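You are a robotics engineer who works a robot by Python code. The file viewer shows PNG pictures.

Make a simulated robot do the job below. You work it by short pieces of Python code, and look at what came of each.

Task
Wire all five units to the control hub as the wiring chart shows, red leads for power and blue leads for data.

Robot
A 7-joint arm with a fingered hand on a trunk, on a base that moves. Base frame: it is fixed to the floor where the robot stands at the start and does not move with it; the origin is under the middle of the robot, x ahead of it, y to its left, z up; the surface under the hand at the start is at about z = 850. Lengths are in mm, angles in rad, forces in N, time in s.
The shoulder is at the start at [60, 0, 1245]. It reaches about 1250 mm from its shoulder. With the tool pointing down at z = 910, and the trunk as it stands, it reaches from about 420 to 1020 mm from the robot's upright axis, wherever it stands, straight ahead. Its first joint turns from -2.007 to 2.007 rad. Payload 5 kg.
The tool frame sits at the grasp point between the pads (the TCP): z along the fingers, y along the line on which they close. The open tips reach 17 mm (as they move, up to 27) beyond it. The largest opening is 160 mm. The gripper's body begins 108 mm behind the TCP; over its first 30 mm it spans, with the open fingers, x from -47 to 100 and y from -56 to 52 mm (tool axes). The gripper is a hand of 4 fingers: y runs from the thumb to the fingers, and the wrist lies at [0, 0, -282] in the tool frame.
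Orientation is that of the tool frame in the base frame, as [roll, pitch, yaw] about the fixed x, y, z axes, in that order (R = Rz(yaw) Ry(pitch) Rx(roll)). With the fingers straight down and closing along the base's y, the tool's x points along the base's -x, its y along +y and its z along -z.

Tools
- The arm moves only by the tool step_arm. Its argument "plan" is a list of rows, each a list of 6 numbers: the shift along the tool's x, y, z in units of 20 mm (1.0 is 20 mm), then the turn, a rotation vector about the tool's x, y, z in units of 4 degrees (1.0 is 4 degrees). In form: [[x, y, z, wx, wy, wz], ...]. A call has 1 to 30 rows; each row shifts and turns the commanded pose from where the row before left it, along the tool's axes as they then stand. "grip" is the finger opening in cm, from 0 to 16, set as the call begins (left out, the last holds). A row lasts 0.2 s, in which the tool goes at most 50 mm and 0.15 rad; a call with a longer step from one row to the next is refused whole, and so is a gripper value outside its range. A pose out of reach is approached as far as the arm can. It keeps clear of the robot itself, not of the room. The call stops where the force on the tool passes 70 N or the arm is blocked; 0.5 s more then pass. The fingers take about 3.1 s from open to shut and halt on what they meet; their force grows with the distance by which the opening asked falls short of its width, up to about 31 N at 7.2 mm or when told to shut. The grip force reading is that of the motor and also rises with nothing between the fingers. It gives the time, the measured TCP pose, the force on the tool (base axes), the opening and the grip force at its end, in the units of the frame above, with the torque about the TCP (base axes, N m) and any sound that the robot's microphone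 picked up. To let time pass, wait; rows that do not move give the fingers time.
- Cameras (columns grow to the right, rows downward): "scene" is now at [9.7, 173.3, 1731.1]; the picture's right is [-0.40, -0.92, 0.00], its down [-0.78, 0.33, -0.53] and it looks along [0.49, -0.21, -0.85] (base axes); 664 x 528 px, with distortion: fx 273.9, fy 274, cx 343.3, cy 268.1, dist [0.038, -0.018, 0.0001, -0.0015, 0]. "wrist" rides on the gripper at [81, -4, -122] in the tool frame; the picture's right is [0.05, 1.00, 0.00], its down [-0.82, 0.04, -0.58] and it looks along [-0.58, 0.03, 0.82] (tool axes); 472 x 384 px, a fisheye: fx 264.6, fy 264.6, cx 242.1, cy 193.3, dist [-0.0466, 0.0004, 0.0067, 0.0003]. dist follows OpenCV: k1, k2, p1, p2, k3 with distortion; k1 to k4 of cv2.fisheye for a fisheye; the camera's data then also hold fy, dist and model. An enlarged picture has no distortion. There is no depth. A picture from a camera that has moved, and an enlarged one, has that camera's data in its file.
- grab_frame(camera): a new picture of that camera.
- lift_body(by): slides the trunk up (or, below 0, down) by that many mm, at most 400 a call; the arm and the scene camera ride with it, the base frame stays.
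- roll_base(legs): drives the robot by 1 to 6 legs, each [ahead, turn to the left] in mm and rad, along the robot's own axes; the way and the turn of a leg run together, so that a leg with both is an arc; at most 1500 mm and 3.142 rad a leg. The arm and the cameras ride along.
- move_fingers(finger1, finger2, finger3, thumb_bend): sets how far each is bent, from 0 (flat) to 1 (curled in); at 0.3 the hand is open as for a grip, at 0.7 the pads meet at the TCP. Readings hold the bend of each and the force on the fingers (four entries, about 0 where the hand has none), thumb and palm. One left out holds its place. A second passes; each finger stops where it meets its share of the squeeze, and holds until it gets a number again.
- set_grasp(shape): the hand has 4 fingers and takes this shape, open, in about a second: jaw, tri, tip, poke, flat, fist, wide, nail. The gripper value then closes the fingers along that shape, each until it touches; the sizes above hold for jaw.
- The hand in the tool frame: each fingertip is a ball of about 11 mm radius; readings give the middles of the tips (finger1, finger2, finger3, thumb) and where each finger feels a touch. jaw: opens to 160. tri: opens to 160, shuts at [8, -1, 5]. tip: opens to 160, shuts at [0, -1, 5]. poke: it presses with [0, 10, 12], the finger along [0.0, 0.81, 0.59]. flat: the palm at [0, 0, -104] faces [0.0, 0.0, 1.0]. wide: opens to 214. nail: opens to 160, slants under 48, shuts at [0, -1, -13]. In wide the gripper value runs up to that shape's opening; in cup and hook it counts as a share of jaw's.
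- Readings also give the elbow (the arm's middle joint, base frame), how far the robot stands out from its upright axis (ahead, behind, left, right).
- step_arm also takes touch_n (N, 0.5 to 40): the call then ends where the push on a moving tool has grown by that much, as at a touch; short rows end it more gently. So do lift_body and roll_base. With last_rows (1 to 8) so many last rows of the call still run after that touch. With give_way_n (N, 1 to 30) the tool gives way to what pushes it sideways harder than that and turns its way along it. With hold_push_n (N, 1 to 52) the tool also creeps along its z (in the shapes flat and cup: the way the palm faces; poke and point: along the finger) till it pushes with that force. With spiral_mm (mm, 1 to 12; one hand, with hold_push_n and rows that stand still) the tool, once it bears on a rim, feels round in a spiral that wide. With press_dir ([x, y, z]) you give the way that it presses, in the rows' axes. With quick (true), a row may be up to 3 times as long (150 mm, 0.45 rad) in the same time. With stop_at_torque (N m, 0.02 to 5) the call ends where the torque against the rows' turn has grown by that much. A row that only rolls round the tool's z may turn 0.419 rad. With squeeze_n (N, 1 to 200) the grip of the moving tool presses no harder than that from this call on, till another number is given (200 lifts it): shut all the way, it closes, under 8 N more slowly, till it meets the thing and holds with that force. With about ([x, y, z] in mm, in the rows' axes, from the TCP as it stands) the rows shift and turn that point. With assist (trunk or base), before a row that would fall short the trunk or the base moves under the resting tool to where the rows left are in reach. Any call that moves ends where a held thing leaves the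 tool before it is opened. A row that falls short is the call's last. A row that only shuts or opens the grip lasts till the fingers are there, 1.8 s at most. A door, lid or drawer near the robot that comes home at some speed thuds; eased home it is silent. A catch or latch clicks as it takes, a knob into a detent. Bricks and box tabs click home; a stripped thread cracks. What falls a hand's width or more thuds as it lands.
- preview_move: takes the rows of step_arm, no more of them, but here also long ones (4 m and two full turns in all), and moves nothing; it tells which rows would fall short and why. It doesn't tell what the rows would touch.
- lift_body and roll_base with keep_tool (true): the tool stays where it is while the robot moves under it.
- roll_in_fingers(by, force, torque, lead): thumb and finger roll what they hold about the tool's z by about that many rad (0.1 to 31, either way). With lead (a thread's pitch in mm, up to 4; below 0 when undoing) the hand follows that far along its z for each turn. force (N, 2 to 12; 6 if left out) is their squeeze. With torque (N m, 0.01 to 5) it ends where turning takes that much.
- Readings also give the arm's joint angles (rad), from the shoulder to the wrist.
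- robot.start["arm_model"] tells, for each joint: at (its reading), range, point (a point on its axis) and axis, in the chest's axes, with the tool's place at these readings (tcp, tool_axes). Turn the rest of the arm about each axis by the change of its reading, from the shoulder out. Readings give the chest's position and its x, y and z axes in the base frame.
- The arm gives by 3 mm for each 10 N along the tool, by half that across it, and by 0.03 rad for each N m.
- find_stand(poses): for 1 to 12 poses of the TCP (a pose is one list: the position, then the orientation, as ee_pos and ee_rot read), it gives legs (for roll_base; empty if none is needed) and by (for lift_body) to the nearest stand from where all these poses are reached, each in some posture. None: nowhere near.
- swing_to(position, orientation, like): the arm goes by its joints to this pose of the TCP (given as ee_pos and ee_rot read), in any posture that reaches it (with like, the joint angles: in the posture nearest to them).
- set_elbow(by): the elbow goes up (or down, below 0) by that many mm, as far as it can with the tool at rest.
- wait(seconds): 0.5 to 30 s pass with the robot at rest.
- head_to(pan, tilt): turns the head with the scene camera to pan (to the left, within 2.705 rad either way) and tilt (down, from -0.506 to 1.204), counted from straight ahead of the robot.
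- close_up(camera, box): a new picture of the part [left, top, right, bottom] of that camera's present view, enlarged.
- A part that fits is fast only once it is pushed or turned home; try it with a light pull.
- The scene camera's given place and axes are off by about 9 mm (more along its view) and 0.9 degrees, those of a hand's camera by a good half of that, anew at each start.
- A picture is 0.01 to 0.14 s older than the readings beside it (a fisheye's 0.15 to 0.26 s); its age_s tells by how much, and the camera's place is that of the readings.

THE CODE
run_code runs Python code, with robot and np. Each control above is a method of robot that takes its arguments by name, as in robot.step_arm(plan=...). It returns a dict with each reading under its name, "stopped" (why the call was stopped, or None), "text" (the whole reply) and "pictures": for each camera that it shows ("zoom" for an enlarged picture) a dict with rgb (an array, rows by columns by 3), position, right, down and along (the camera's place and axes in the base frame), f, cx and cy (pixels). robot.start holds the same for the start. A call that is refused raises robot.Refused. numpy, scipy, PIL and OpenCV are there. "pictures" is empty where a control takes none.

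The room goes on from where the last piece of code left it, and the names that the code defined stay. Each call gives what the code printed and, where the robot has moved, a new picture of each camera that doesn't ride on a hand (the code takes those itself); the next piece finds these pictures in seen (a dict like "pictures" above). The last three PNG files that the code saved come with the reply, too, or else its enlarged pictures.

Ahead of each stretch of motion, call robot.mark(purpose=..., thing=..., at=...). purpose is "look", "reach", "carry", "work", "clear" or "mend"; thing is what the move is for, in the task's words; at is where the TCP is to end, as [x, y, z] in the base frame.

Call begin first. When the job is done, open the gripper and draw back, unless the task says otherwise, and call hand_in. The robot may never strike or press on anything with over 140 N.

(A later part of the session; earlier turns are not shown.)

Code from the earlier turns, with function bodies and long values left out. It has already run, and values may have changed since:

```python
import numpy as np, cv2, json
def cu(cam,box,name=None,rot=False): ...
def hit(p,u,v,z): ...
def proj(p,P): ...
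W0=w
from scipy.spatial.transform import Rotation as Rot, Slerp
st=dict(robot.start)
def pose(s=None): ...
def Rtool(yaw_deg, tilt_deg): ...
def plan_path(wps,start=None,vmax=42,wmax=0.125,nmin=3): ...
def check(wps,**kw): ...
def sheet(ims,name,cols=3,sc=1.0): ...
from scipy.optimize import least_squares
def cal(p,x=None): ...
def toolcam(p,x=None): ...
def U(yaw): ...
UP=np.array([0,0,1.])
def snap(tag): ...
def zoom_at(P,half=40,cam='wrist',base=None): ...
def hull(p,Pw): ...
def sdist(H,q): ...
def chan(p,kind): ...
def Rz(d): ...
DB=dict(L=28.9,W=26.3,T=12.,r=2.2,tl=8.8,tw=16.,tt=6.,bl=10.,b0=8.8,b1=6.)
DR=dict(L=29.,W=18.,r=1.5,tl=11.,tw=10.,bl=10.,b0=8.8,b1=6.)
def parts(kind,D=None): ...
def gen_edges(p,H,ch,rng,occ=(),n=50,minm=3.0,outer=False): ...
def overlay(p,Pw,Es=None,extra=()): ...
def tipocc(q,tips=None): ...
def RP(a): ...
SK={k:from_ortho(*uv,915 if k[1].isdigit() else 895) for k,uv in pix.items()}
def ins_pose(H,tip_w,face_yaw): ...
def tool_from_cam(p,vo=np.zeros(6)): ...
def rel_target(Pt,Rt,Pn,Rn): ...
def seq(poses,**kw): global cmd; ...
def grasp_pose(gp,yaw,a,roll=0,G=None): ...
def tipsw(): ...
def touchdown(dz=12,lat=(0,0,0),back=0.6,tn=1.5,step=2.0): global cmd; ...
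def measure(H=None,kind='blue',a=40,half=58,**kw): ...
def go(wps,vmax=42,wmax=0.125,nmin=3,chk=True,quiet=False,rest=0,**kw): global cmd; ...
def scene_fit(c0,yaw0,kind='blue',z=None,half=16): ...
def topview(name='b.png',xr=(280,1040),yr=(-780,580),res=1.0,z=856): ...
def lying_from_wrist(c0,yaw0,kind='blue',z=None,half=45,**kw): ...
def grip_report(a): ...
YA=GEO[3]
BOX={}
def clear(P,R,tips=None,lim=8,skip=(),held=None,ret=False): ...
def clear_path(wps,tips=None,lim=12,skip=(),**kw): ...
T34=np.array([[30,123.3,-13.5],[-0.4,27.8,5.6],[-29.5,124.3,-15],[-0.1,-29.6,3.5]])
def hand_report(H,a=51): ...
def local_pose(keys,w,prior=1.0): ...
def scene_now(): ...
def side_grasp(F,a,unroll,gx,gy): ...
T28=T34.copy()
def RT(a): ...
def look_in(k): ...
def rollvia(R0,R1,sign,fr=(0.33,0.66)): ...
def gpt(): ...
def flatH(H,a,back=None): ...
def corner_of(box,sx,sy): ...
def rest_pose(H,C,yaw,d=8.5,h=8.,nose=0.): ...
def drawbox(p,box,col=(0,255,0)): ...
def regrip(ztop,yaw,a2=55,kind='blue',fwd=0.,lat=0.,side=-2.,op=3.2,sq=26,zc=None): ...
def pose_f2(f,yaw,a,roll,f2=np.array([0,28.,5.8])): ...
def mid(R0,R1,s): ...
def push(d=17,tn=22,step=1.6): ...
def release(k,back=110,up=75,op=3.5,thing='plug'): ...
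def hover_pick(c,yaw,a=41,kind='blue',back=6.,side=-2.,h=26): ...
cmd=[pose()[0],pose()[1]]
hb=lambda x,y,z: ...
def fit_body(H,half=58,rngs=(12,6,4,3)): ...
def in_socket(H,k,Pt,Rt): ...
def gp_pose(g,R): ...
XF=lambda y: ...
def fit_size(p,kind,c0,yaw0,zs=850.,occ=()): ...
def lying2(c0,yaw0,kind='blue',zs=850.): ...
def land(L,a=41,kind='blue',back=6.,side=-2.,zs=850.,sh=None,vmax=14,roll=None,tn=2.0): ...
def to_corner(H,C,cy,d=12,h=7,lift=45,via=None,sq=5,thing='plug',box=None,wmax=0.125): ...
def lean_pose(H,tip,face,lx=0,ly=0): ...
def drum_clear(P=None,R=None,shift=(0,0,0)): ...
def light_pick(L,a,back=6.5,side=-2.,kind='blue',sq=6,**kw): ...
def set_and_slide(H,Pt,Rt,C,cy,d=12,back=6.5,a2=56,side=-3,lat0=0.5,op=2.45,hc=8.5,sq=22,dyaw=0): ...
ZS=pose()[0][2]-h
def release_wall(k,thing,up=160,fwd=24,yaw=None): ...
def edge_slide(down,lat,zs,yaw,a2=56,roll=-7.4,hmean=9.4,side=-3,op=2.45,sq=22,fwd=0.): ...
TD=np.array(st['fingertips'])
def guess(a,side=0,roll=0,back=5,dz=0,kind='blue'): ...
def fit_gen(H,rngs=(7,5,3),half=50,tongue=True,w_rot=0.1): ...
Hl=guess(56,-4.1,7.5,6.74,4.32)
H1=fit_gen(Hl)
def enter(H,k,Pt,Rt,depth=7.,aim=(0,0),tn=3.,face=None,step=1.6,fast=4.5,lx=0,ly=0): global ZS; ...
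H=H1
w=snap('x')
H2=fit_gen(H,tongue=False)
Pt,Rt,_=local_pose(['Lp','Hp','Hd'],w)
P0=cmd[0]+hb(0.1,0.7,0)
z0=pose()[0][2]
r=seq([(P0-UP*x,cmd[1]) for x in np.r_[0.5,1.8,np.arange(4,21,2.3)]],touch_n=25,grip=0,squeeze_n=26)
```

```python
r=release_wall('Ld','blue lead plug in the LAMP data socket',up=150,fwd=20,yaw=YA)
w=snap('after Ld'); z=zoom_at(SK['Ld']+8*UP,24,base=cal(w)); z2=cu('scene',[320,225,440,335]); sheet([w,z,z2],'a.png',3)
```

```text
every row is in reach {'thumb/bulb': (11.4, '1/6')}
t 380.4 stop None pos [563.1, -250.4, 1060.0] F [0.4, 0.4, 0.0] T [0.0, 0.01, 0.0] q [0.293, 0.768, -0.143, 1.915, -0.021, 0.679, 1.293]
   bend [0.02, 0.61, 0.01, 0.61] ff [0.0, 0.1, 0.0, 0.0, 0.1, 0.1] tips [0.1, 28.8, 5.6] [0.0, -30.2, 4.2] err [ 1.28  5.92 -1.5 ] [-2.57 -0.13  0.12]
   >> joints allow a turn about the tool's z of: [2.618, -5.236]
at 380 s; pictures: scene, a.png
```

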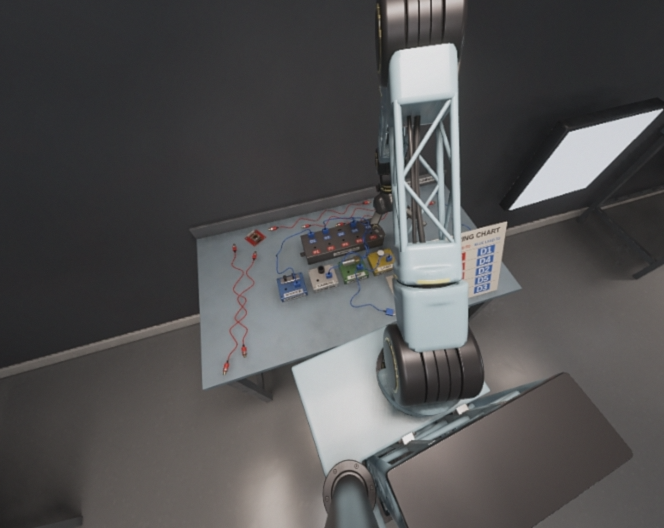

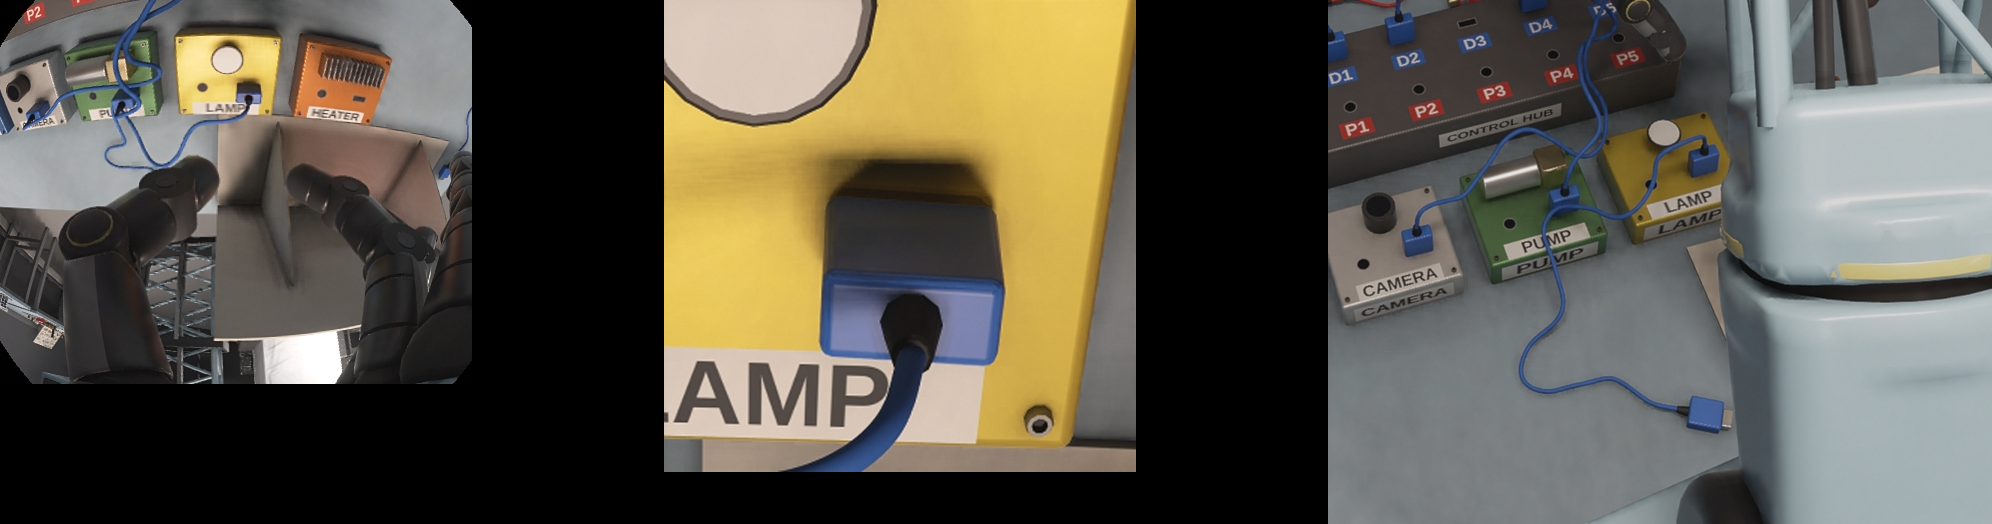

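```python
def sync():
    global cmd
    cmd=list(pose())
sync(); S=scene_now(); c0=hit(S,389.5,312.5,856.6); Ls,zz=scene_fit(c0,-122); sheet([Ls['im']],'a.png',1); BOX.pop('looseB4r',None)
c=Ls['c']; print('from edge',c[0]-XF(c[1]))
def deep_pose(c,yaw,a,side,back=6.,roll=1.5,zs=850.):
    ar=np.radians(a); ht=max(12.2,7.7*np.sin(ar)+13.6*np.cos(ar))
    return grasp_pose(np.array(c)*[1,1,0]-back*U(yaw)+UP*(zs+ht-29*np.sin(np.radians(roll))),yaw+side,a,roll,np.array([0,-0.2,4.5]))
for a in (58,64,68):
    for side in (-3,4):
        P,R=deep_pose(c,Ls['yaw'],a,side); f3=P+R@T34[2]; print(a,side,clear(P,R,T34,lim=8),'f3 beyond edge',XF(f3[1])-f3[0],f3)
```

```text
blue [ 333.18 -153.75  856.6 ] -125.9 0.68 127
from edge 65.22505620713281
58 -3 {'f2/table': 0.8, 'f3/table': -7.4, 'thumb/table': 1.9} f3 beyond edge 19.34430890055438 [260.25 -46.   845.04]
58 4 {'f2/table': 0.8, 'f3/table': -2.9, 'thumb/table': 1.9} f3 beyond edge 30.223734344847315 [248.28 -56.09 845.04]
64 -3 {'f2/table': 0.0, 'f3/table': -11.7, 'thumb/table': 0.9} f3 beyond edge 20.201023657934115 [259.24 -47.39 840.9 ]
64 4 {'f2/table': 0.0, 'f3/table': -8.4, 'thumb/table': 0.9} f3 beyond edge 30.891845065129047 [247.45 -57.59 840.9 ]
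68 -3 {'f2/table': -0.5, 'f3/table': -13.7, 'thumb/table': 0.2} f3 beyond edge 20.875956651673334 [258.45 -48.46 838.18]
68 4 {'f2/table': -0.5, 'f3/table': -11.8, 'thumb/table': 0.2} f3 beyond edge 31.42119257640354 [246.8  -58.74 838.18]
at 380 s; pictures: a.png
```

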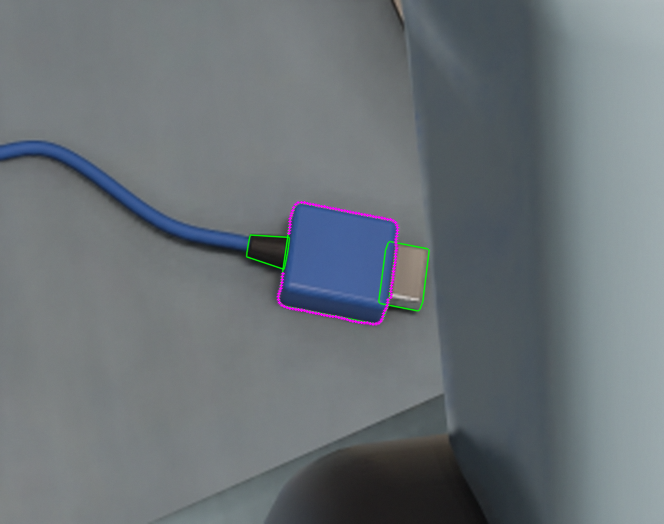

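```python
yw=Ls['yaw']
for a in (48,50,52): print(a,clear(*deep_pose(c,yw,a,-1),T34,lim=8))
for sh in (20,28,36):
    c2=c+hb(-sh,8,0); P2,R2=deep_pose(c2,yw,66,-2); Th=T28.copy(); Th[0]=Th[2]=[30,108,-3]; Th[2,0]=-30; print(sh,clear(P2,R2,T28,lim=12),clear(P2,R2,Th,lim=3),clear(P2,R2,TD,lim=3))
P1,R1=deep_pose(c,yw,49,-1); P1=P1+26*UP-R1[:,2]*6
P2,R2=deep_pose(c+hb(-32,8,0),yw,66,-2); P3,R3=ins_pose(guess(66,-2,0,6,5),SK['D5']+15*UP,YA)
for sg in (1,-1):
    Rs=rollvia(cmd[1],R1,sg,(0.3,0.75))
    wps=[(np.array([520,-110,1090.]),Rs[0]),(np.array([380,-90,1010.]),Rs[1]),(P1,R1)]
    print(sg,check(wps,wmax=0.145),clear_path(wps,T34,lim=25,wmax=0.145),len(plan_path(wps,wmax=0.145)))
    Rq=rollvia(R2,R3,-1,(0.25,0.65))
    print('   on:',check(wps+[(P2,R2),(np.array([400,-110,1020.]),Rq[0]),(np.array([620,-200,1120.]),Rq[1]),(P3,R3)]))
```

```text
48 {'f2/table': 1.8, 'f3/table': 1.9, 'thumb/table': 3.1}
50 {'f2/table': 1.6, 'f3/table': 0.4, 'thumb/table': 2.9}
52 {'f2/table': 1.5, 'f3/table': -1.3, 'thumb/table': 2.7}
20 {'f2/table': 0.2, 'f3/table': -7.5, 'thumb/table': 0.4} {'f2/table': 0.2, 'f3/table': -10.2, 'thumb/table': 0.4} {'f2/table': 0.4, 'f3/table': -12.6, 'thumb/table': 0.8}
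28 {'f2/table': 0.2, 'f3/table': -5.4, 'thumb/table': 0.4} {'f2/table': 0.2, 'f3/table': -8.0, 'thumb/table': 0.4} {'f2/table': 0.4, 'f3/table': -10.7, 'thumb/table': 0.8}
36 {'f2/table': 0.2, 'f3/table': -3.0, 'thumb/table': 0.4} {'f2/table': 0.2, 'f3/table': -5.8, 'thumb/table': 0.4} {'f2/table': 0.4, 'f3/table': -7.9, 'thumb/table': 0.8}
roll 2.2
1 would fall short: row 18 (row 18: the arm would meet the robot's body; short by 10.0 mm and 0.035 rad; another posture of the arm reaches the last pose; with assist the robot looks for a place from which the rows are in reach) {'f3/chart': (9.2, '5/18'), 'f1/chart': (11.7, '7/18')} 18
roll -2.34
   on: would fall short: row 14, 15, 16, 17 (row 14: the arm would meet the robot's body; short by 24.0 mm and 0.105 rad; another posture of the arm reaches the last pose; with assist the robot looks for a place from which the rows are in reach)
roll -4.09
-1 every row is in reach {} 30
roll -2.34
   on: would fall short: row 26, 27, 28, 29, 30 (row 26: joint 6, 7 at its end (1 is at the shoulder); short by 11.0 mm and 0.052 rad; another posture of the arm reaches the last pose; with assist the robot looks for a place from which the rows are in reach)
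at 380 s; pictures: scene
```

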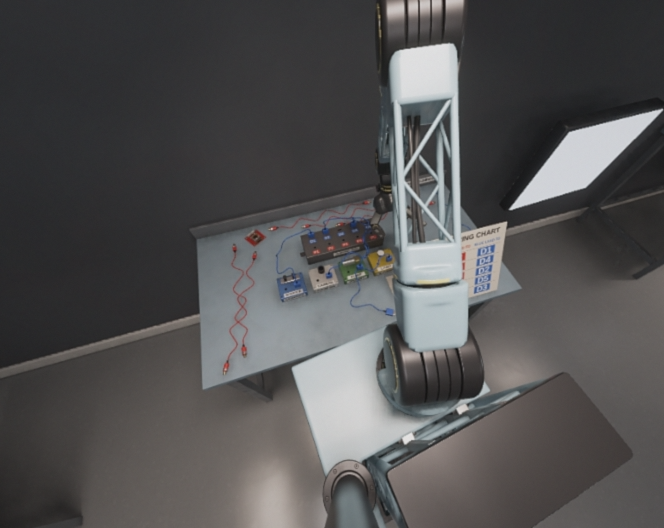

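```python
Ch,_=corner_of('hub',1,-1); Ch[2]=911.3
Gc=Ch+hb(-5,8,9.5); P2,R2=grasp_pose(Gc,-32,58,0,np.array([0,0,4.8])); print('corner',clear(P2,R2,T28,lim=15),clear(P2,R2,TD,lim=3))
P3,R3=ins_pose(guess(58,-2,0,6,3),SK['D5']+15*UP,YA); print('D5',clear(P3-24*UP,R3,TD,lim=15))
for a in (12,20,28,36):
    P1,R1=hover_pick(c,yw,a,back=6,side=-1)
    Rs=rollvia(cmd[1],R1,1,(0.25,0.85))
    wps=[(np.array([540,-90,1095.]),Rs[0]),(np.array([410,-50,1030.]),Rs[1]),(P1+[5,15,40],R1),(P1,R1)]
    print(a,check(wps+[(P1-26*UP,R1)],wmax=0.145)[:150],clear_path(wps+[(P1-26*UP,R1)],T34,lim=30,wmax=0.145,skip=('table',)),len(plan_path(wps,wmax=0.145)))
    Rf=Rtool(-31,a); Rq=rollvia(R1,Rf,-1,(0.15,0.6))
    print('   on:',check(wps+[(P1+[40,40,110],Rq[0]),(np.array([560,-150,1110.]),Rq[1]),(P2+UP*20,Rf),(P2,R2),(P3,R3)])[:150])
```

```text
corner {'f2/hub': 6.8, 'thumb/hub': -0.9, 'thumb/plugD4': 2.2} {'thumb/hub': -1.1}
D5 {'f2/hub': 8.9, 'thumb/hub': 7.0, 'thumb/plugD4': 5.1}
roll 2.12
12 every row is in reach {'f3/chart': (11.0, '4/20'), 'f1/chart': (17.1, '6/20'), 'palm/chart': (12.6, '20/20'), 'thumb/chartfoot': (29.0, '20/20')} 19
roll -1.65
   on: every row is in reach
roll 2.13
20 every row is in reach {'f3/chart': (12.7, '4/20'), 'f1/chart': (19.4, '6/20'), 'palm/chart': (29.1, '20/20'), 'thumb/chartfoot': (29.8, '20/20')} 19
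roll -1.61
   on: every row is in reach
roll 2.15
28 every row is in reach {'f3/chart': (14.9, '4/20'), 'f1/chart': (22.6, '6/20')} 19
roll -1.55
   on: every row is in reach
roll 2.16
36 every row is in reach {'f3/chart': (17.6, '4/20'), 'f1/chart': (26.6, '6/20')} 19
roll -1.46
   on: every row is in reach
at 380 s; pictures: scene
```

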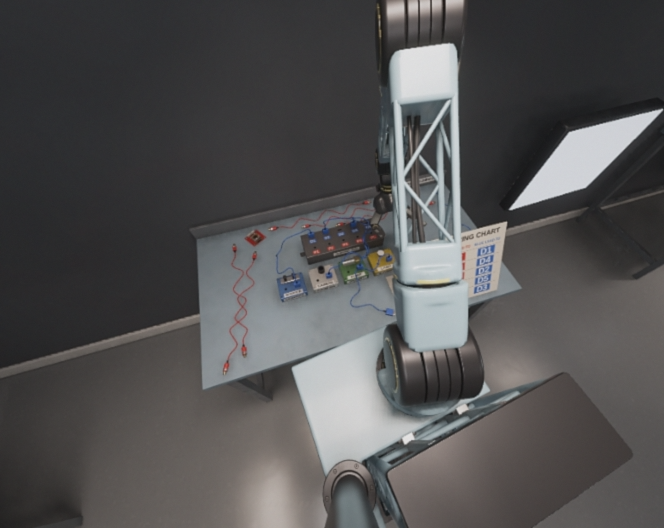

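```python
for a in (44,41,36):
    P1,R1=hover_pick(c,yw,a,back=6,side=-1)
    Rs=rollvia(cmd[1],R1,1,(0.15,0.8))
    wps=[(np.array([555,-60,1100.]),Rs[0]),(np.array([425,-15,1035.]),Rs[1]),(P1+[8,22,42],R1),(P1,R1)]
    t1=check(wps+[(P1-26*UP,R1)],wmax=0.145); print(a,t1[:150],clear_path(wps+[(P1-26*UP,R1)],T34,lim=35,wmax=0.145,skip=('table',)))
    Rf=Rtool(-31,a); Rq=rollvia(R1,Rf,-1,(0.15,0.6))
    t2=check(wps+[(P1+[40,40,110],Rq[0]),(np.array([560,-150,1110.]),Rq[1]),(P2+UP*20,Rf),(P2,R2),(P3,R3)]); print('   on:',t2[:150])
    if t1.startswith('every') and t2.startswith('every'): break
AP=a
robot.mark(purpose='reach',thing='free plug of the LAMP blue lead',at=[float(v) for v in P1])
r=go(wps,wmax=0.145,rest=2); print(st['elbow'])
L=lying_from_wrist(c,yw,'blue'); sheet([L['w'],L['im']],'a.png',2)
```

```text
roll 2.16
44 every row is in reach {'thumb/chartfoot': (31.1, '22/22')}
roll -1.34
   on: every row is in reach
t 385.5 stop None pos [340.4, -143.0, 898.1] F [0.22, 0.12, -0.69] T [0.0, -0.01, -0.02] q [-0.977, 1.609, -0.862, 2.25, 1.204, 0.696, 2.951]
   bend [0.02, 0.61, 0.01, 0.61] ff [0.0, 0.0, 0.1, 0.1, 0.0, 0.0] tips [0.1, 28.8, 5.6] [0.0, -30.2, 4.2] err [-0.64  0.02 -1.25] [ 0.27 -0.29 -0.03]
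   >> joints allow a turn about the tool's z of: [0.0, -6.283]
[365.4, 393.5, 1343.2]
blue [ 333.48 -154.64  856.6 ] -125.9 rms 0.42 128 cam-cmd [-0.09  0.66 -0.7 ] read-cmd [-0.64  0.02 -1.25]
at 386 s; pictures: scene, a.png
```

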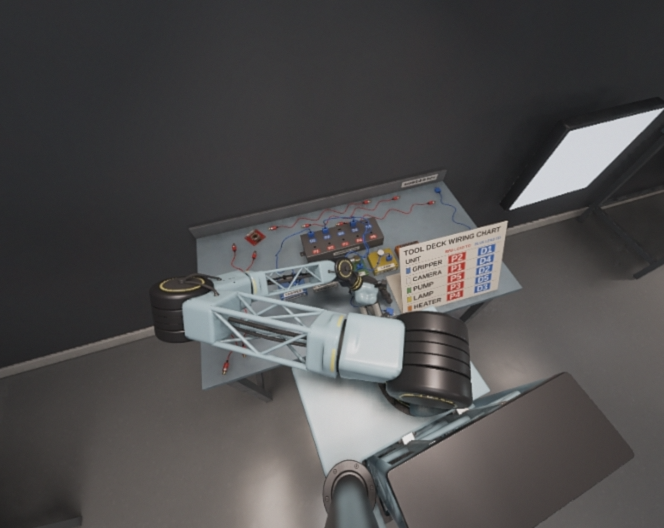

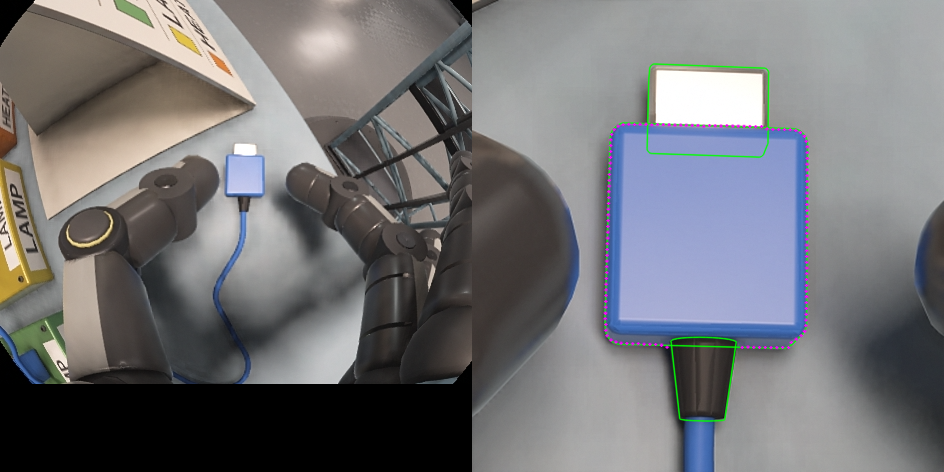

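```python
T_=topview('b.png',xr=(300,1020),yr=(-800,200),res=1.0); z=cu('scene',[340,190,440,270]); sheet([z],'a.png',1,sc=1.5)
```

```text
at 386 s; pictures: b.png, a.png
```

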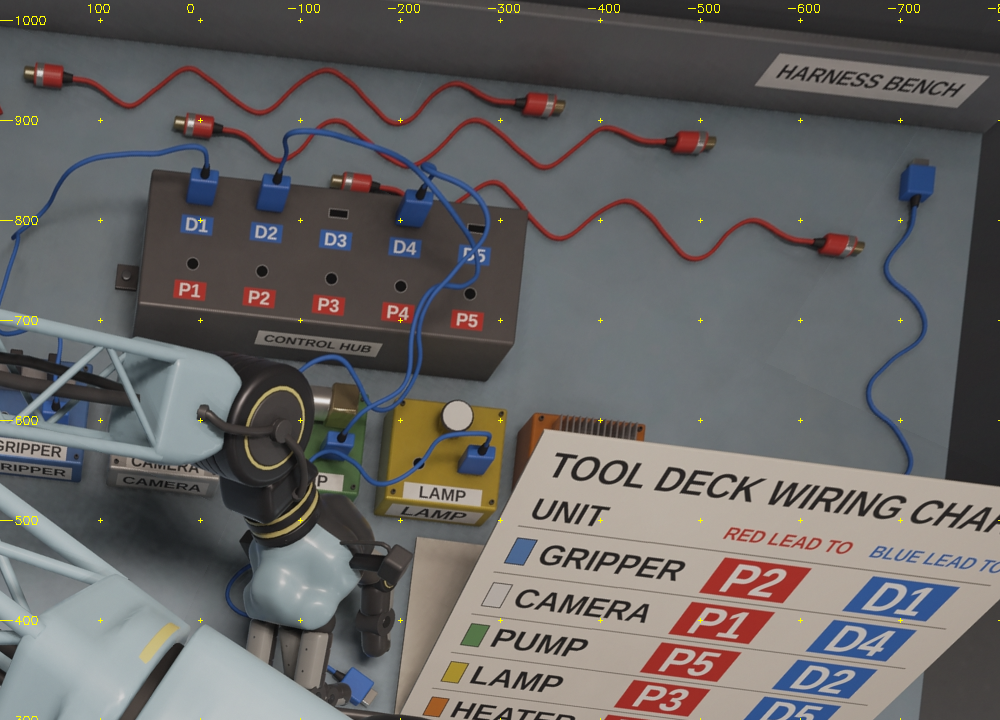

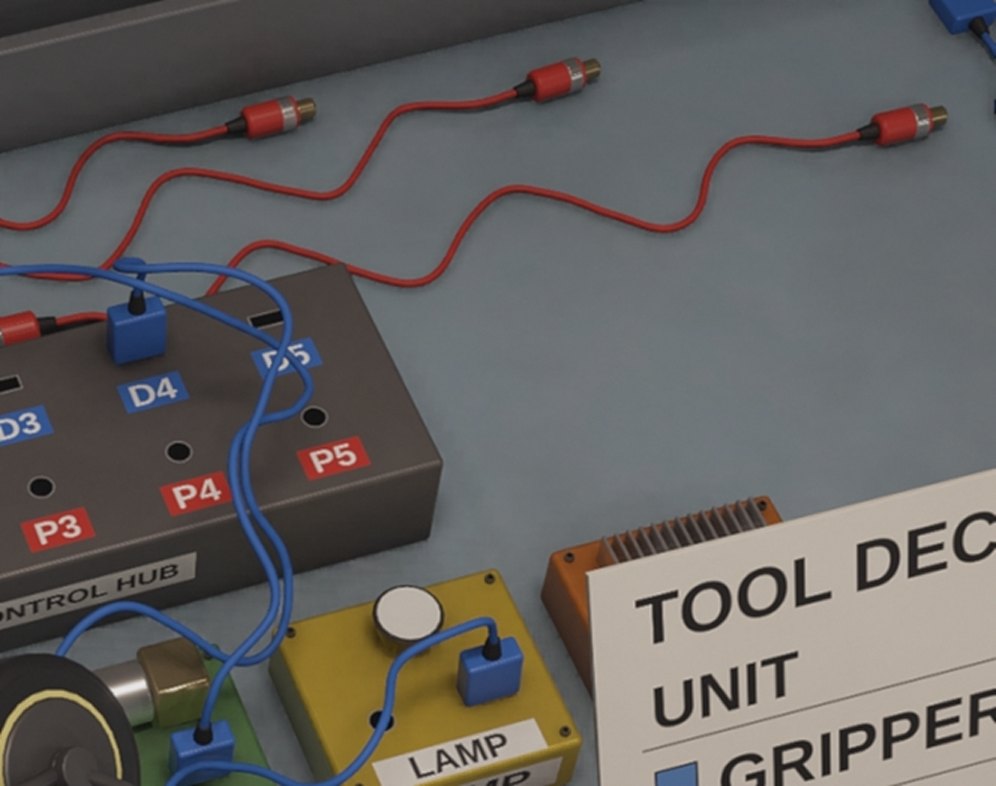

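```python
H=light_pick(L,44,6.5,-1.)
Hn=guess(44,-1,0,6.3,9); Rp=Rz(-30); Rf=Rp@Hn['R'].T; Pf=Ch+hb(-5,8,0)+6.3*U(-30)+UP*(6.6+8)-Rf@Hn['c']
Rq=rollvia(cmd[1],Rf,-1,(0.08,0.5,0.95))
wps=[(cmd[0]+[15,25,75],Rq[0]),(np.array([500,-90,1090.]),Rq[1]),(np.array([715,-285,1050.]),Rq[2]),(Pf,Rf)]
print(check(wps),clear_path(wps,TD,lim=30,skip=('table','hub')),len(plan_path(wps)))
```

```text
clearance {}
t 386.6 stop None pos [338.4, -147.9, 871.5] F [-0.2, -0.5, 0.5] T [-0.01, -0.02, 0.01] q [-0.963, 1.649, -0.833, 2.215, 1.237, 0.686, 2.953]
   bend [0.02, 0.61, 0.01, 0.61] ff [0.0, 0.0, 0.0, 0.0, 0.0, 0.1] tips [0.1, 28.8, 5.6] [0.0, -30.2, 4.2] err [-0.86 -0.37 -2.29] [ 0.13 -0.28  0.07]
   >> joints allow a turn about the tool's z of: [0.0, -6.283]
t 388.2 stop None pos [339.6, -146.8, 869.2] F [0.7, 0.1, 1.8] T [-0.03, -0.02, -0.01] q [-0.96, 1.653, -0.827, 2.211, 1.241, 0.681, 2.955]
   bend [0.02, 0.61, 0.01, 0.62] ff [0.1, 0.0, 0.0, 0.0, 1.6, 0.0] tips [0.1, 28.8, 5.6] [0.0, -30.2, 4.2] err [0. 0. 0.] [ 0.2  -0.48  0.3 ]
   >> touch: [-, -, -, [-7.8, -33.3, 19.5]]
   >> joints allow a turn about the tool's z of: [0.0, -6.283]
   >> a touch in row 4; it went on from row 7
height over plan 0.2 [52.99 15.7  11.45 15.64]
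t 389.8 stop None pos [339.8, -146.8, 869.3] F [0.36, -0.07, 1.3] T [-0.01, -0.03, 0.0] q [-0.96, 1.653, -0.829, 2.208, 1.232, 0.688, 2.957]
   bend [0.1, 0.64, 0.12, 0.65] ff [0.0, 3.2, 0.1, 0.1, 3.6, 0.0] tips [-0.2, 22.8, 6.1] [-0.2, -22.1, 4.0] err [0.2 0.  0.1] [0.35 0.02 0.17]
   >> touch: [-, [-2.1, 14.4, 7.9], -, [-2.8, -14.5, 7.5]]
   >> joints allow a turn about the tool's z of: [0.0, -6.283]
contacts/tilt [([-2.1, 14.4, 7.9], 18.8), ([-2.8, -14.5, 7.5], 28.1)] forces 3.2 3.6 span 44.9
[47.97 15.34  5.06 15.7 ] 20.9
in hand: c [-3.17  1.16 17.32] tip [13.43  0.2  33.21] pitch a 43.8 side -2.4 roll 1.9 rms 0.69 [80, 19, 32]
   grip in plug frame [-6.34  0.63 10.9 ]
roll -1.34
every row is in reach {'f1/chart': (28.7, '10/19'), 'thumb/plugD4': (21.0, '19/19')} 19
at 390 s; pictures: scene, a.png
```

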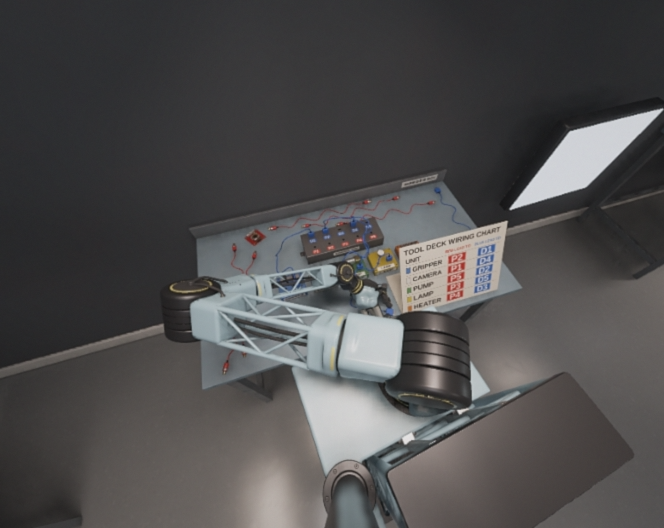

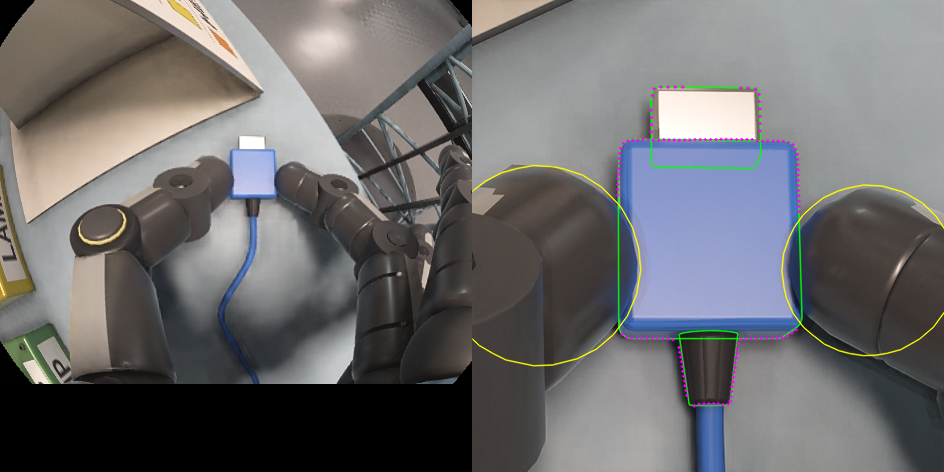

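```python
Rq=rollvia(cmd[1],Rf,-1,(0.08,0.45,0.85,0.98))
wps=[(cmd[0]+[15,30,90],Rq[0]),(np.array([470,-60,1150.]),Rq[1]),(np.array([650,-240,1170.]),Rq[2]),(Pf+[-5,-5,80],Rq[3]),(Pf,Rf)]
print(check(wps),clear_path(wps,TD,lim=30,skip=('table','hub')),len(plan_path(wps)))
robot.mark(purpose='carry',thing='free plug of the LAMP blue lead',at=[float(v) for v in Pf])
r=go(wps,rest=2); grip_report(44)
w=snap('corner hover'); H=measure(H); Pt,Rt,_=local_pose(['D5','P5'],w); print('true-cmd',Pt-cmd[0],tool_from_cam(w)[0]-cmd[0],'grip',(Pt+Rt@gpt()-Ch)@Rz(YA),'plug',(Pt+Rt@H['c']-Ch)@Rz(YA))
z=cu('wrist',[170,115,330,245]); sheet([w,drawbox(z,'hub'),H['im']],'a.png',3)
```

```text
roll -1.34
every row is in reach {'thumb/plugD4': (21.0, '22/22')} 22
t 395.6 stop None pos [760.9, -288.5, 938.6] F [0.19, 0.13, -0.14] T [0.02, 0.02, -0.01] q [0.04, 1.117, -0.349, 1.93, -0.005, -0.595, 2.039]
   bend [0.17, 0.64, 0.17, 0.65] ff [0.0, 2.5, 0.1, 0.1, 2.5, 0.0] tips [-0.2, 23.1, 7.7] [-0.2, -22.1, 4.0] err [-1.23  1.23 -0.07] [ 0.21  0.07 -0.2 ]
   >> touch: [-, [-2.2, 13.9, 7.7], -, [-2.2, -12.2, 7.3]]
   >> joints allow a turn about the tool's z of: [3.142, -2.967]
contacts/tilt [([-2.2, 13.9, 7.7], 8.3), ([-2.2, -12.2, 7.3], 20.9)] forces 2.5 2.5 span 45.2
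in hand: c [-3.5   1.41 17.44] tip [13.12  0.25 33.29] pitch a 43.6 side -2.9 roll 1.7 rms 0.88 [81, 28, 19]
   grip in plug frame [-5.6   0.71 10.65]
D5 [-1.75 -2.3   0.  ] 0.19 48 2.05 True
P5 [-1.33 -2.36  0.  ] 0.28 60 2.5 True
true-cmd [-0.05  2.61  1.53] [-1.72  0.42  0.57] grip [-4.89 10.26 24.53] plug [ 0.24  7.95 13.87]
at 396 s; pictures: scene, a.png
```

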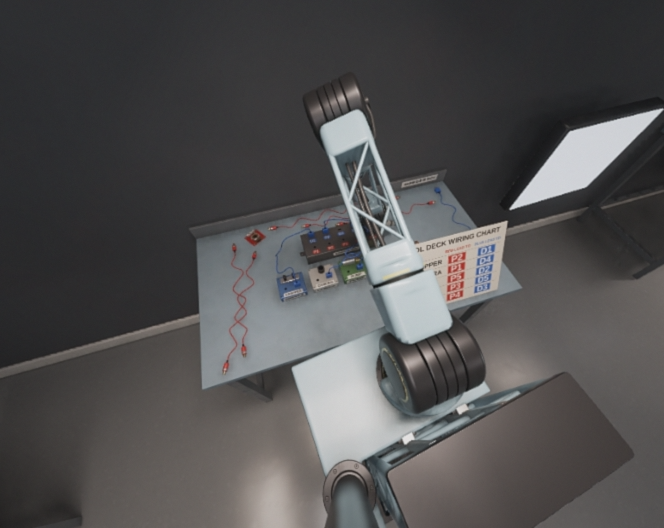

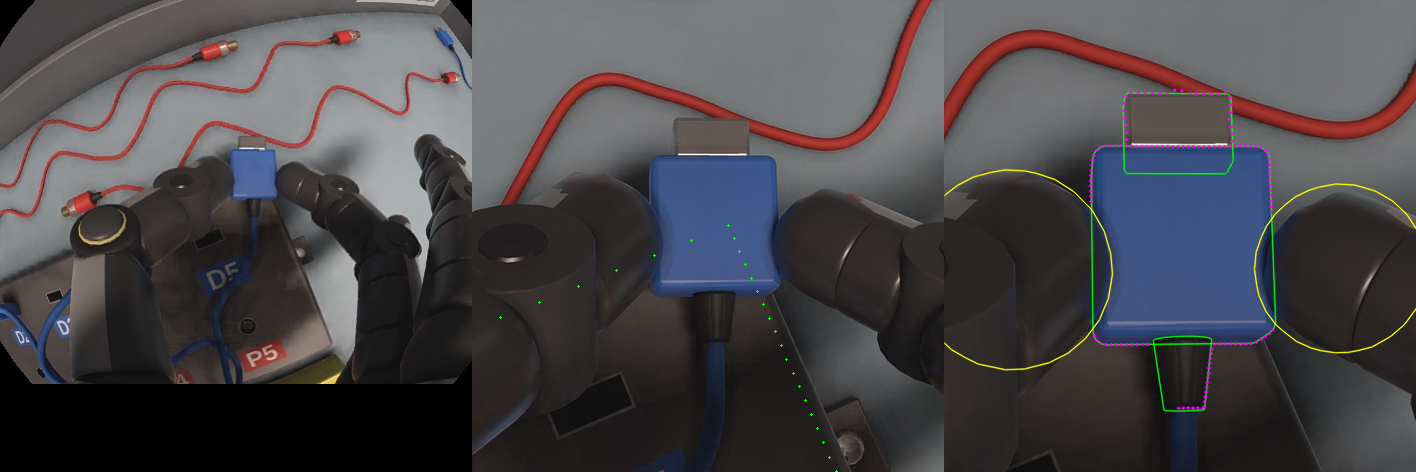

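```python
def slide_at(dl,ztop,yaw,a2=58,side=-3,op=2.45,hc=10.,sq=22,fwd=0.,roll=0.,dzmax=12):
    r=touchdown(dzmax,lat=dl,back=0.0,tn=1.3,step=1.7); hs=(tipsw()[[1,3],2]-ztop); print('moved',dl,'tips over top',hs)
    g=gpt(); g0=cmd[0]+cmd[1]@g; g1=g0-UP*(hs.mean()-hc)+fwd*U(yaw)
    R1=Rot.from_rotvec(U(yaw)*np.radians(roll)).as_matrix()@Rtool(yaw+side,a2); G=np.array([0,-0.2,4.8])
    n=max(3,int(np.ceil(Rot.from_matrix(cmd[1].T@R1).magnitude()/0.13))); poses=[]
    for i in range(1,n+1):
        s=i/n; R=mid(cmd[1],R1,s); sz=min(1,i/2.4); poses.append((g0+(g1-g0)*[s,s,sz]-R@(g+(G-g)*s),R))
    robot.mark(purpose='reach',thing='the same plug, by its middle',at=[float(v) for v in poses[-1][0]])
    r=seq(poses+[poses[-1]],grip=op,squeeze_n=sq); print('tips over top',(tipsw()[[1,3],2]-ztop)); return r
r=slide_at(hb(0.8,-2.3,0),911.3,-30.,a2=59,side=-3,hc=8.0,roll=1.0)
w=snap('slid'); H=fit_gen(hand_report(guess(59,-3,0,6,4))); z=cu('wrist',[170,115,330,245]); sheet([w,z,H['im']],'a.png',3)
```

```text
t 397.8 stop None pos [763.3, -291.8, 930.6] F [0.17, 0.33, 1.27] T [-0.06, -0.01, 0.0] q [0.047, 1.134, -0.344, 1.916, -0.002, -0.599, 2.035]
   bend [0.14, 0.64, 0.15, 0.65] ff [0.0, 3.1, 0.0, 0.0, 2.9, 0.0] tips [-0.2, 23.1, 7.7] [-0.2, -22.1, 4.0] err [0. 0. 0.] [ 0.21  0.07 -0.2 ]
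   >> touch: [-, [-2.7, 14.1, 7.8], -, [-1.7, -11.8, 6.8]]
   >> joints allow a turn about the tool's z of: [3.142, -2.967]
   >> a touch in row 7; it went on from row 9
moved [ 0.55 -2.37  0.  ] tips over top [13.55 16.33]
t 398.9 stop None pos [762.0, -294.1, 921.1] F [-0.3, 0.0, 1.4] T [0.02, -0.01, -0.03] q [-0.021, 1.264, -0.37, 1.939, 0.223, -0.942, 2.014]
   bend [0.14, 0.63, 0.15, 0.64] ff [0.0, 0.2, 0.0, 0.1, 1.4, 0.1] tips [-0.2, 25.1, 7.2] [-0.1, -23.7, 4.3] err [-0.36 -1.12 -0.68] [0.5  0.04 0.11]
   >> touch: [-, -, -, [-9.9, -19.7, 6.7]]
   >> joints allow a turn about the tool's z of: [2.793, -2.269]
tips over top [5.27 8.05]
in hand: c [ 0.28  1.73 13.22] tip [11.28  1.02 33.4 ] pitch a 61.4 side -1.8 roll -2.7 rms 0.41 [94, 24, 23]
   grip in plug frame [-6.75  0.28  3.21]
   balls in plug frame [ -6.23 -23.28   1.37] [-7.23 25.45  5.13]
gen: c [ 0.52  1.65 12.68] tip [11.54  0.94 32.86] a 61.3 side -1.8 roll -2.6 med 0.38 balls [ -5.88 -23.34   0.95] [-6.87 25.4   4.63]
at 399 s; pictures: scene, a.png
```

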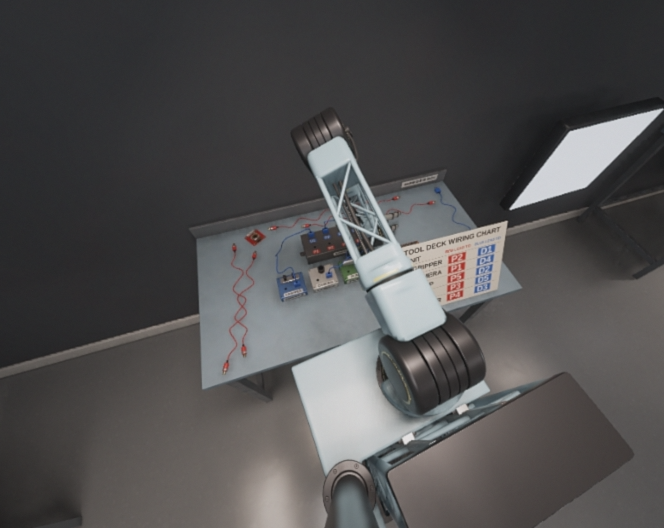

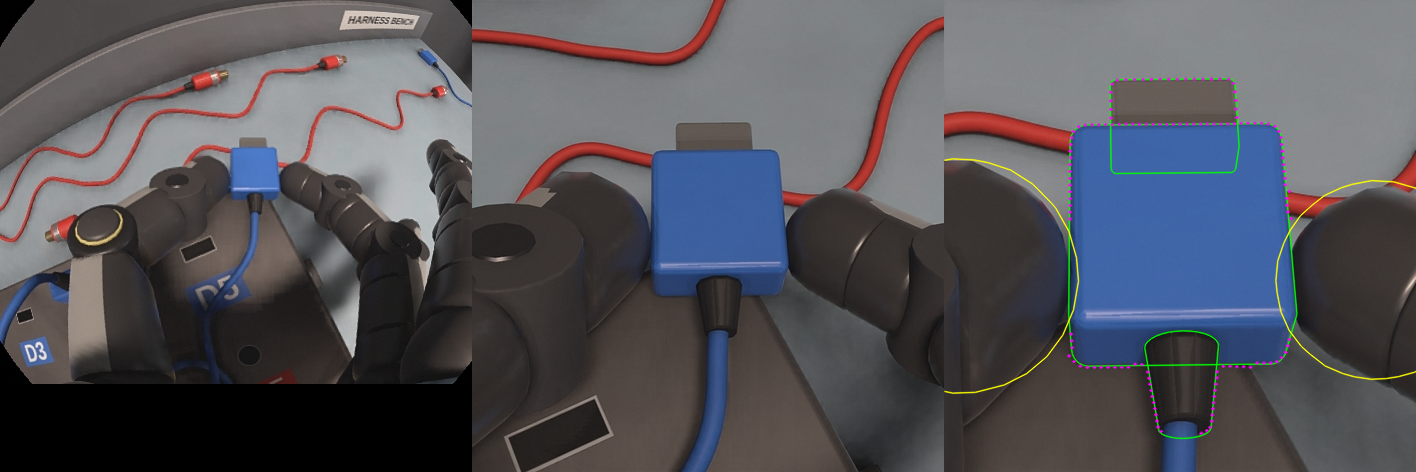

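```python
import time, inspect
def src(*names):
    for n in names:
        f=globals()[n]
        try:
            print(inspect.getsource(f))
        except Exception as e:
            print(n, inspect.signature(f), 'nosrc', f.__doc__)
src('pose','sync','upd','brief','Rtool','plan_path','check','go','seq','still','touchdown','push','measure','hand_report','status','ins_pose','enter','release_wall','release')
print(H)
print({k:np.round(v,1).tolist() for k,v in SK.items()})
```

```text
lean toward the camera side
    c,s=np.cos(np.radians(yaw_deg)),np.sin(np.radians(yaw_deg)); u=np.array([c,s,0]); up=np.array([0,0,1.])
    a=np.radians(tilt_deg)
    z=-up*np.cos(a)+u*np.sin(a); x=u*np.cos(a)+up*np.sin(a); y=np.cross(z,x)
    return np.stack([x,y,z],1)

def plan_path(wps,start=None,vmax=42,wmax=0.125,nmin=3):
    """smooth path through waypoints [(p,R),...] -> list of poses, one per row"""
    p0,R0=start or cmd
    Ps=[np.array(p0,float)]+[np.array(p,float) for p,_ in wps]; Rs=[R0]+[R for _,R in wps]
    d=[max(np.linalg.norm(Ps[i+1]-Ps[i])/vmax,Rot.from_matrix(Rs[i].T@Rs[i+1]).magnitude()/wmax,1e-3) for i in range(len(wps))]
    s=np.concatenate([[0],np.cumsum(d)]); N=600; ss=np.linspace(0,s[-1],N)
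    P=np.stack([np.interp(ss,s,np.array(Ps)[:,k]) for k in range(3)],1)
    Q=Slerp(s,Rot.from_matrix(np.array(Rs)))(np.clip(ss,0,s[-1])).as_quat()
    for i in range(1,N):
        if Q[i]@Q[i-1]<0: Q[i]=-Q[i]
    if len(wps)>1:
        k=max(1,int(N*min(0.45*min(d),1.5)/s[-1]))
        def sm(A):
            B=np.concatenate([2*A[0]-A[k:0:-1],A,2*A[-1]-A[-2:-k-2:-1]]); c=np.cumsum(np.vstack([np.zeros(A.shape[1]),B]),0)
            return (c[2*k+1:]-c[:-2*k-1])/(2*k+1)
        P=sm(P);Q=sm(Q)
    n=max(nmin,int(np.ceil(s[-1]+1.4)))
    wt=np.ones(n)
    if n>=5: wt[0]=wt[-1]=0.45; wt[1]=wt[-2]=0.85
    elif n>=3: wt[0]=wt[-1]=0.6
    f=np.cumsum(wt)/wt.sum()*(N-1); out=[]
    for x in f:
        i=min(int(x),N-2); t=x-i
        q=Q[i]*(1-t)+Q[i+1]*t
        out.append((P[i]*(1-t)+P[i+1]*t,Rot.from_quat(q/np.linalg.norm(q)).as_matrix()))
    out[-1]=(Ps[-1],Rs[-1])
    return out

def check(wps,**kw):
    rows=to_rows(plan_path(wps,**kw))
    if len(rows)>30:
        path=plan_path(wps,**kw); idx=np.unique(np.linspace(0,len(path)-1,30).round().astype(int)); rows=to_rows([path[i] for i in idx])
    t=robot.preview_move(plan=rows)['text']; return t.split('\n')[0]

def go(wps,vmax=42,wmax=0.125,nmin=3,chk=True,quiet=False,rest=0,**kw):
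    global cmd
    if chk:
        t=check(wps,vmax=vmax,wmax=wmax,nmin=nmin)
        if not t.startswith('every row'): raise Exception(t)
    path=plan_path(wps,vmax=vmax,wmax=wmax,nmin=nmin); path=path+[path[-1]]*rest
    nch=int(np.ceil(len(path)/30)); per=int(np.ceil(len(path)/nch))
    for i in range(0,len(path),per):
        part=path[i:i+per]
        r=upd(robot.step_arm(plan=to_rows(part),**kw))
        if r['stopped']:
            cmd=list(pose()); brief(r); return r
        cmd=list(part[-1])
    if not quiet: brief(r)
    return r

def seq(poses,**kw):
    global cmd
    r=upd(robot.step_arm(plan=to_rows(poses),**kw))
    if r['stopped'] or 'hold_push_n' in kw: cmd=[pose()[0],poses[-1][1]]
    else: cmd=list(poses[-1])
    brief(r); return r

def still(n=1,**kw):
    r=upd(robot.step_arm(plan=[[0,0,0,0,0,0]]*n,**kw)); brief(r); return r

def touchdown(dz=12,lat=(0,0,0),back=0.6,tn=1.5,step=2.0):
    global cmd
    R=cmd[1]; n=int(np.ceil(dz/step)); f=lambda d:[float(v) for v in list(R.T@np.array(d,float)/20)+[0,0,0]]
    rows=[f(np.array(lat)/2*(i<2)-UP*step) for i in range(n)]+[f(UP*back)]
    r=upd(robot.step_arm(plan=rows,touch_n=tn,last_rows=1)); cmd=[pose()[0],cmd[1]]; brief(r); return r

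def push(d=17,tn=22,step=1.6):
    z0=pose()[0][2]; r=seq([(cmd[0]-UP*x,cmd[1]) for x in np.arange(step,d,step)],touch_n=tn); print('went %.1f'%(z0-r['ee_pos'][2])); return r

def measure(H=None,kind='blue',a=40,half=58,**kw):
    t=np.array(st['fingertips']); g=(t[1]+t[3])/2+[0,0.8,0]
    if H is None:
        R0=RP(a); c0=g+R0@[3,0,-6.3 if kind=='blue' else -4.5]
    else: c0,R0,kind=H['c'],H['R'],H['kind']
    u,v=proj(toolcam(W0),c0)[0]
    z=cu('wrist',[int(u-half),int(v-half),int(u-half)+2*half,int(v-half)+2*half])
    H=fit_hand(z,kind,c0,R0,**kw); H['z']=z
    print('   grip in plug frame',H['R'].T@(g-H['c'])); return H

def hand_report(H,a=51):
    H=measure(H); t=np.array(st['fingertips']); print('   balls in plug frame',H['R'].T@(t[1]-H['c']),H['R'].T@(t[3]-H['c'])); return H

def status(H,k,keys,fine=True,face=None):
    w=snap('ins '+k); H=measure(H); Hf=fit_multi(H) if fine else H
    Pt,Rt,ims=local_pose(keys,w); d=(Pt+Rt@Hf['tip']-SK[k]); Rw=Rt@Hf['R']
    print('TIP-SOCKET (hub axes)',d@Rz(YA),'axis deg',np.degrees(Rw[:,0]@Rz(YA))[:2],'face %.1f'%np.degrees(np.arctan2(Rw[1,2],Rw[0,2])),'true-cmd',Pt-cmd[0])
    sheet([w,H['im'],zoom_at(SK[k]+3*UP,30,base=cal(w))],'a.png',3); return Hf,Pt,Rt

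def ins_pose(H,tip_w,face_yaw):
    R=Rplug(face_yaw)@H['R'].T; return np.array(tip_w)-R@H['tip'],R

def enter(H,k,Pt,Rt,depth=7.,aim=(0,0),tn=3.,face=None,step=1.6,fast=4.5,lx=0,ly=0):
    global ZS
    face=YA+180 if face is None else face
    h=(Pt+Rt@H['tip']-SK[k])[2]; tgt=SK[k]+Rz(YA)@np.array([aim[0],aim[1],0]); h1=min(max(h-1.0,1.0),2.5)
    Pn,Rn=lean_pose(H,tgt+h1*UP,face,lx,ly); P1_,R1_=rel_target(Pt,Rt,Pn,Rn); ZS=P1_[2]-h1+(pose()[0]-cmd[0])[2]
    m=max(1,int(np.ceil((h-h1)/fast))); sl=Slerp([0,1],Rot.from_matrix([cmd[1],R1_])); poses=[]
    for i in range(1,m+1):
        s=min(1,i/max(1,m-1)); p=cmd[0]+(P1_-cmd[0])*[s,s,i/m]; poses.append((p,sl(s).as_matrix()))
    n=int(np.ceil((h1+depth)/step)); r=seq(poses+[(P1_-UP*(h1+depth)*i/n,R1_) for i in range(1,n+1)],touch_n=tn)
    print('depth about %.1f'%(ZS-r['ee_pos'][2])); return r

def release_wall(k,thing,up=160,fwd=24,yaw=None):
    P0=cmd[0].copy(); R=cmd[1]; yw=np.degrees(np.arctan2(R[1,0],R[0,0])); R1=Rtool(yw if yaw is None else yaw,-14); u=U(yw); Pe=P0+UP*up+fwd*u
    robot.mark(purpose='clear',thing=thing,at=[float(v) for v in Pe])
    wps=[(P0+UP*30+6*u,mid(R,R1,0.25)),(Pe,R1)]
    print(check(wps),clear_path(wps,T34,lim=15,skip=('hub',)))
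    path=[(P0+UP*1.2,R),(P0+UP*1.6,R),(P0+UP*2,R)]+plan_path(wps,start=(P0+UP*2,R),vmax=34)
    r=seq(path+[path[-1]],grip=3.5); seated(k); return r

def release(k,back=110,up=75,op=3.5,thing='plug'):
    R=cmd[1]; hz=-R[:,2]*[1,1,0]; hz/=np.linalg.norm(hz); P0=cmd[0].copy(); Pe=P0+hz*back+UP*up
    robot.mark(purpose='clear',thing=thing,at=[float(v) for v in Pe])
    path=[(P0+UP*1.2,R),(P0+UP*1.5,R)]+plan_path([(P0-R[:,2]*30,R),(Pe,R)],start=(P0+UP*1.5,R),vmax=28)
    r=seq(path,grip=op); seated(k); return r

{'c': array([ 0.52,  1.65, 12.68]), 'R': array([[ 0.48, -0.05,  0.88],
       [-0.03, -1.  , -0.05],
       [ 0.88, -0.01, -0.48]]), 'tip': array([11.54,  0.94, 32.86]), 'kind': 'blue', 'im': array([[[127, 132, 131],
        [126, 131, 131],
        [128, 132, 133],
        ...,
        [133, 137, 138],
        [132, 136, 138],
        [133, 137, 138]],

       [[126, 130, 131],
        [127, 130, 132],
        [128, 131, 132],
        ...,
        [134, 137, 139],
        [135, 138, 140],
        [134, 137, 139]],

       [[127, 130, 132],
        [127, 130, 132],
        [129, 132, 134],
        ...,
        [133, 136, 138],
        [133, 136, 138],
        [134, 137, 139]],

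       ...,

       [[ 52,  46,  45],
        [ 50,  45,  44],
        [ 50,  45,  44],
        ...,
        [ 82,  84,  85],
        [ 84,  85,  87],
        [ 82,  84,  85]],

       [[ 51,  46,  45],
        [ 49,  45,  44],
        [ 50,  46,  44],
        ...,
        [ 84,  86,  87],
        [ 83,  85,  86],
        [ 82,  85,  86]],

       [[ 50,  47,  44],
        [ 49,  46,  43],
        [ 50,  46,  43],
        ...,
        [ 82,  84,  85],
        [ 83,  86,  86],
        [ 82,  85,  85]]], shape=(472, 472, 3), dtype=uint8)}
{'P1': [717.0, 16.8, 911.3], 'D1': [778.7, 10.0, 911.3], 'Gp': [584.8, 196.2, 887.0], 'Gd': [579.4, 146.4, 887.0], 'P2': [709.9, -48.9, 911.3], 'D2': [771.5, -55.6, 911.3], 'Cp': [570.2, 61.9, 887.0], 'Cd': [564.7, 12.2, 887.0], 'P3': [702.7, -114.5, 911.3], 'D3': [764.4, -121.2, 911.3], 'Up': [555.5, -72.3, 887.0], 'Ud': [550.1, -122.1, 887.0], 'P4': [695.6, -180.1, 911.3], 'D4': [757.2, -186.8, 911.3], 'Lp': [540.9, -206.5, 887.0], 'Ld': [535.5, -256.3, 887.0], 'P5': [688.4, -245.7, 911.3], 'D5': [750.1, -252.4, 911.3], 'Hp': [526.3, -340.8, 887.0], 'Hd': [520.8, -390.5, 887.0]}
at 399 s; pictures: none, as the robot has not moved
```

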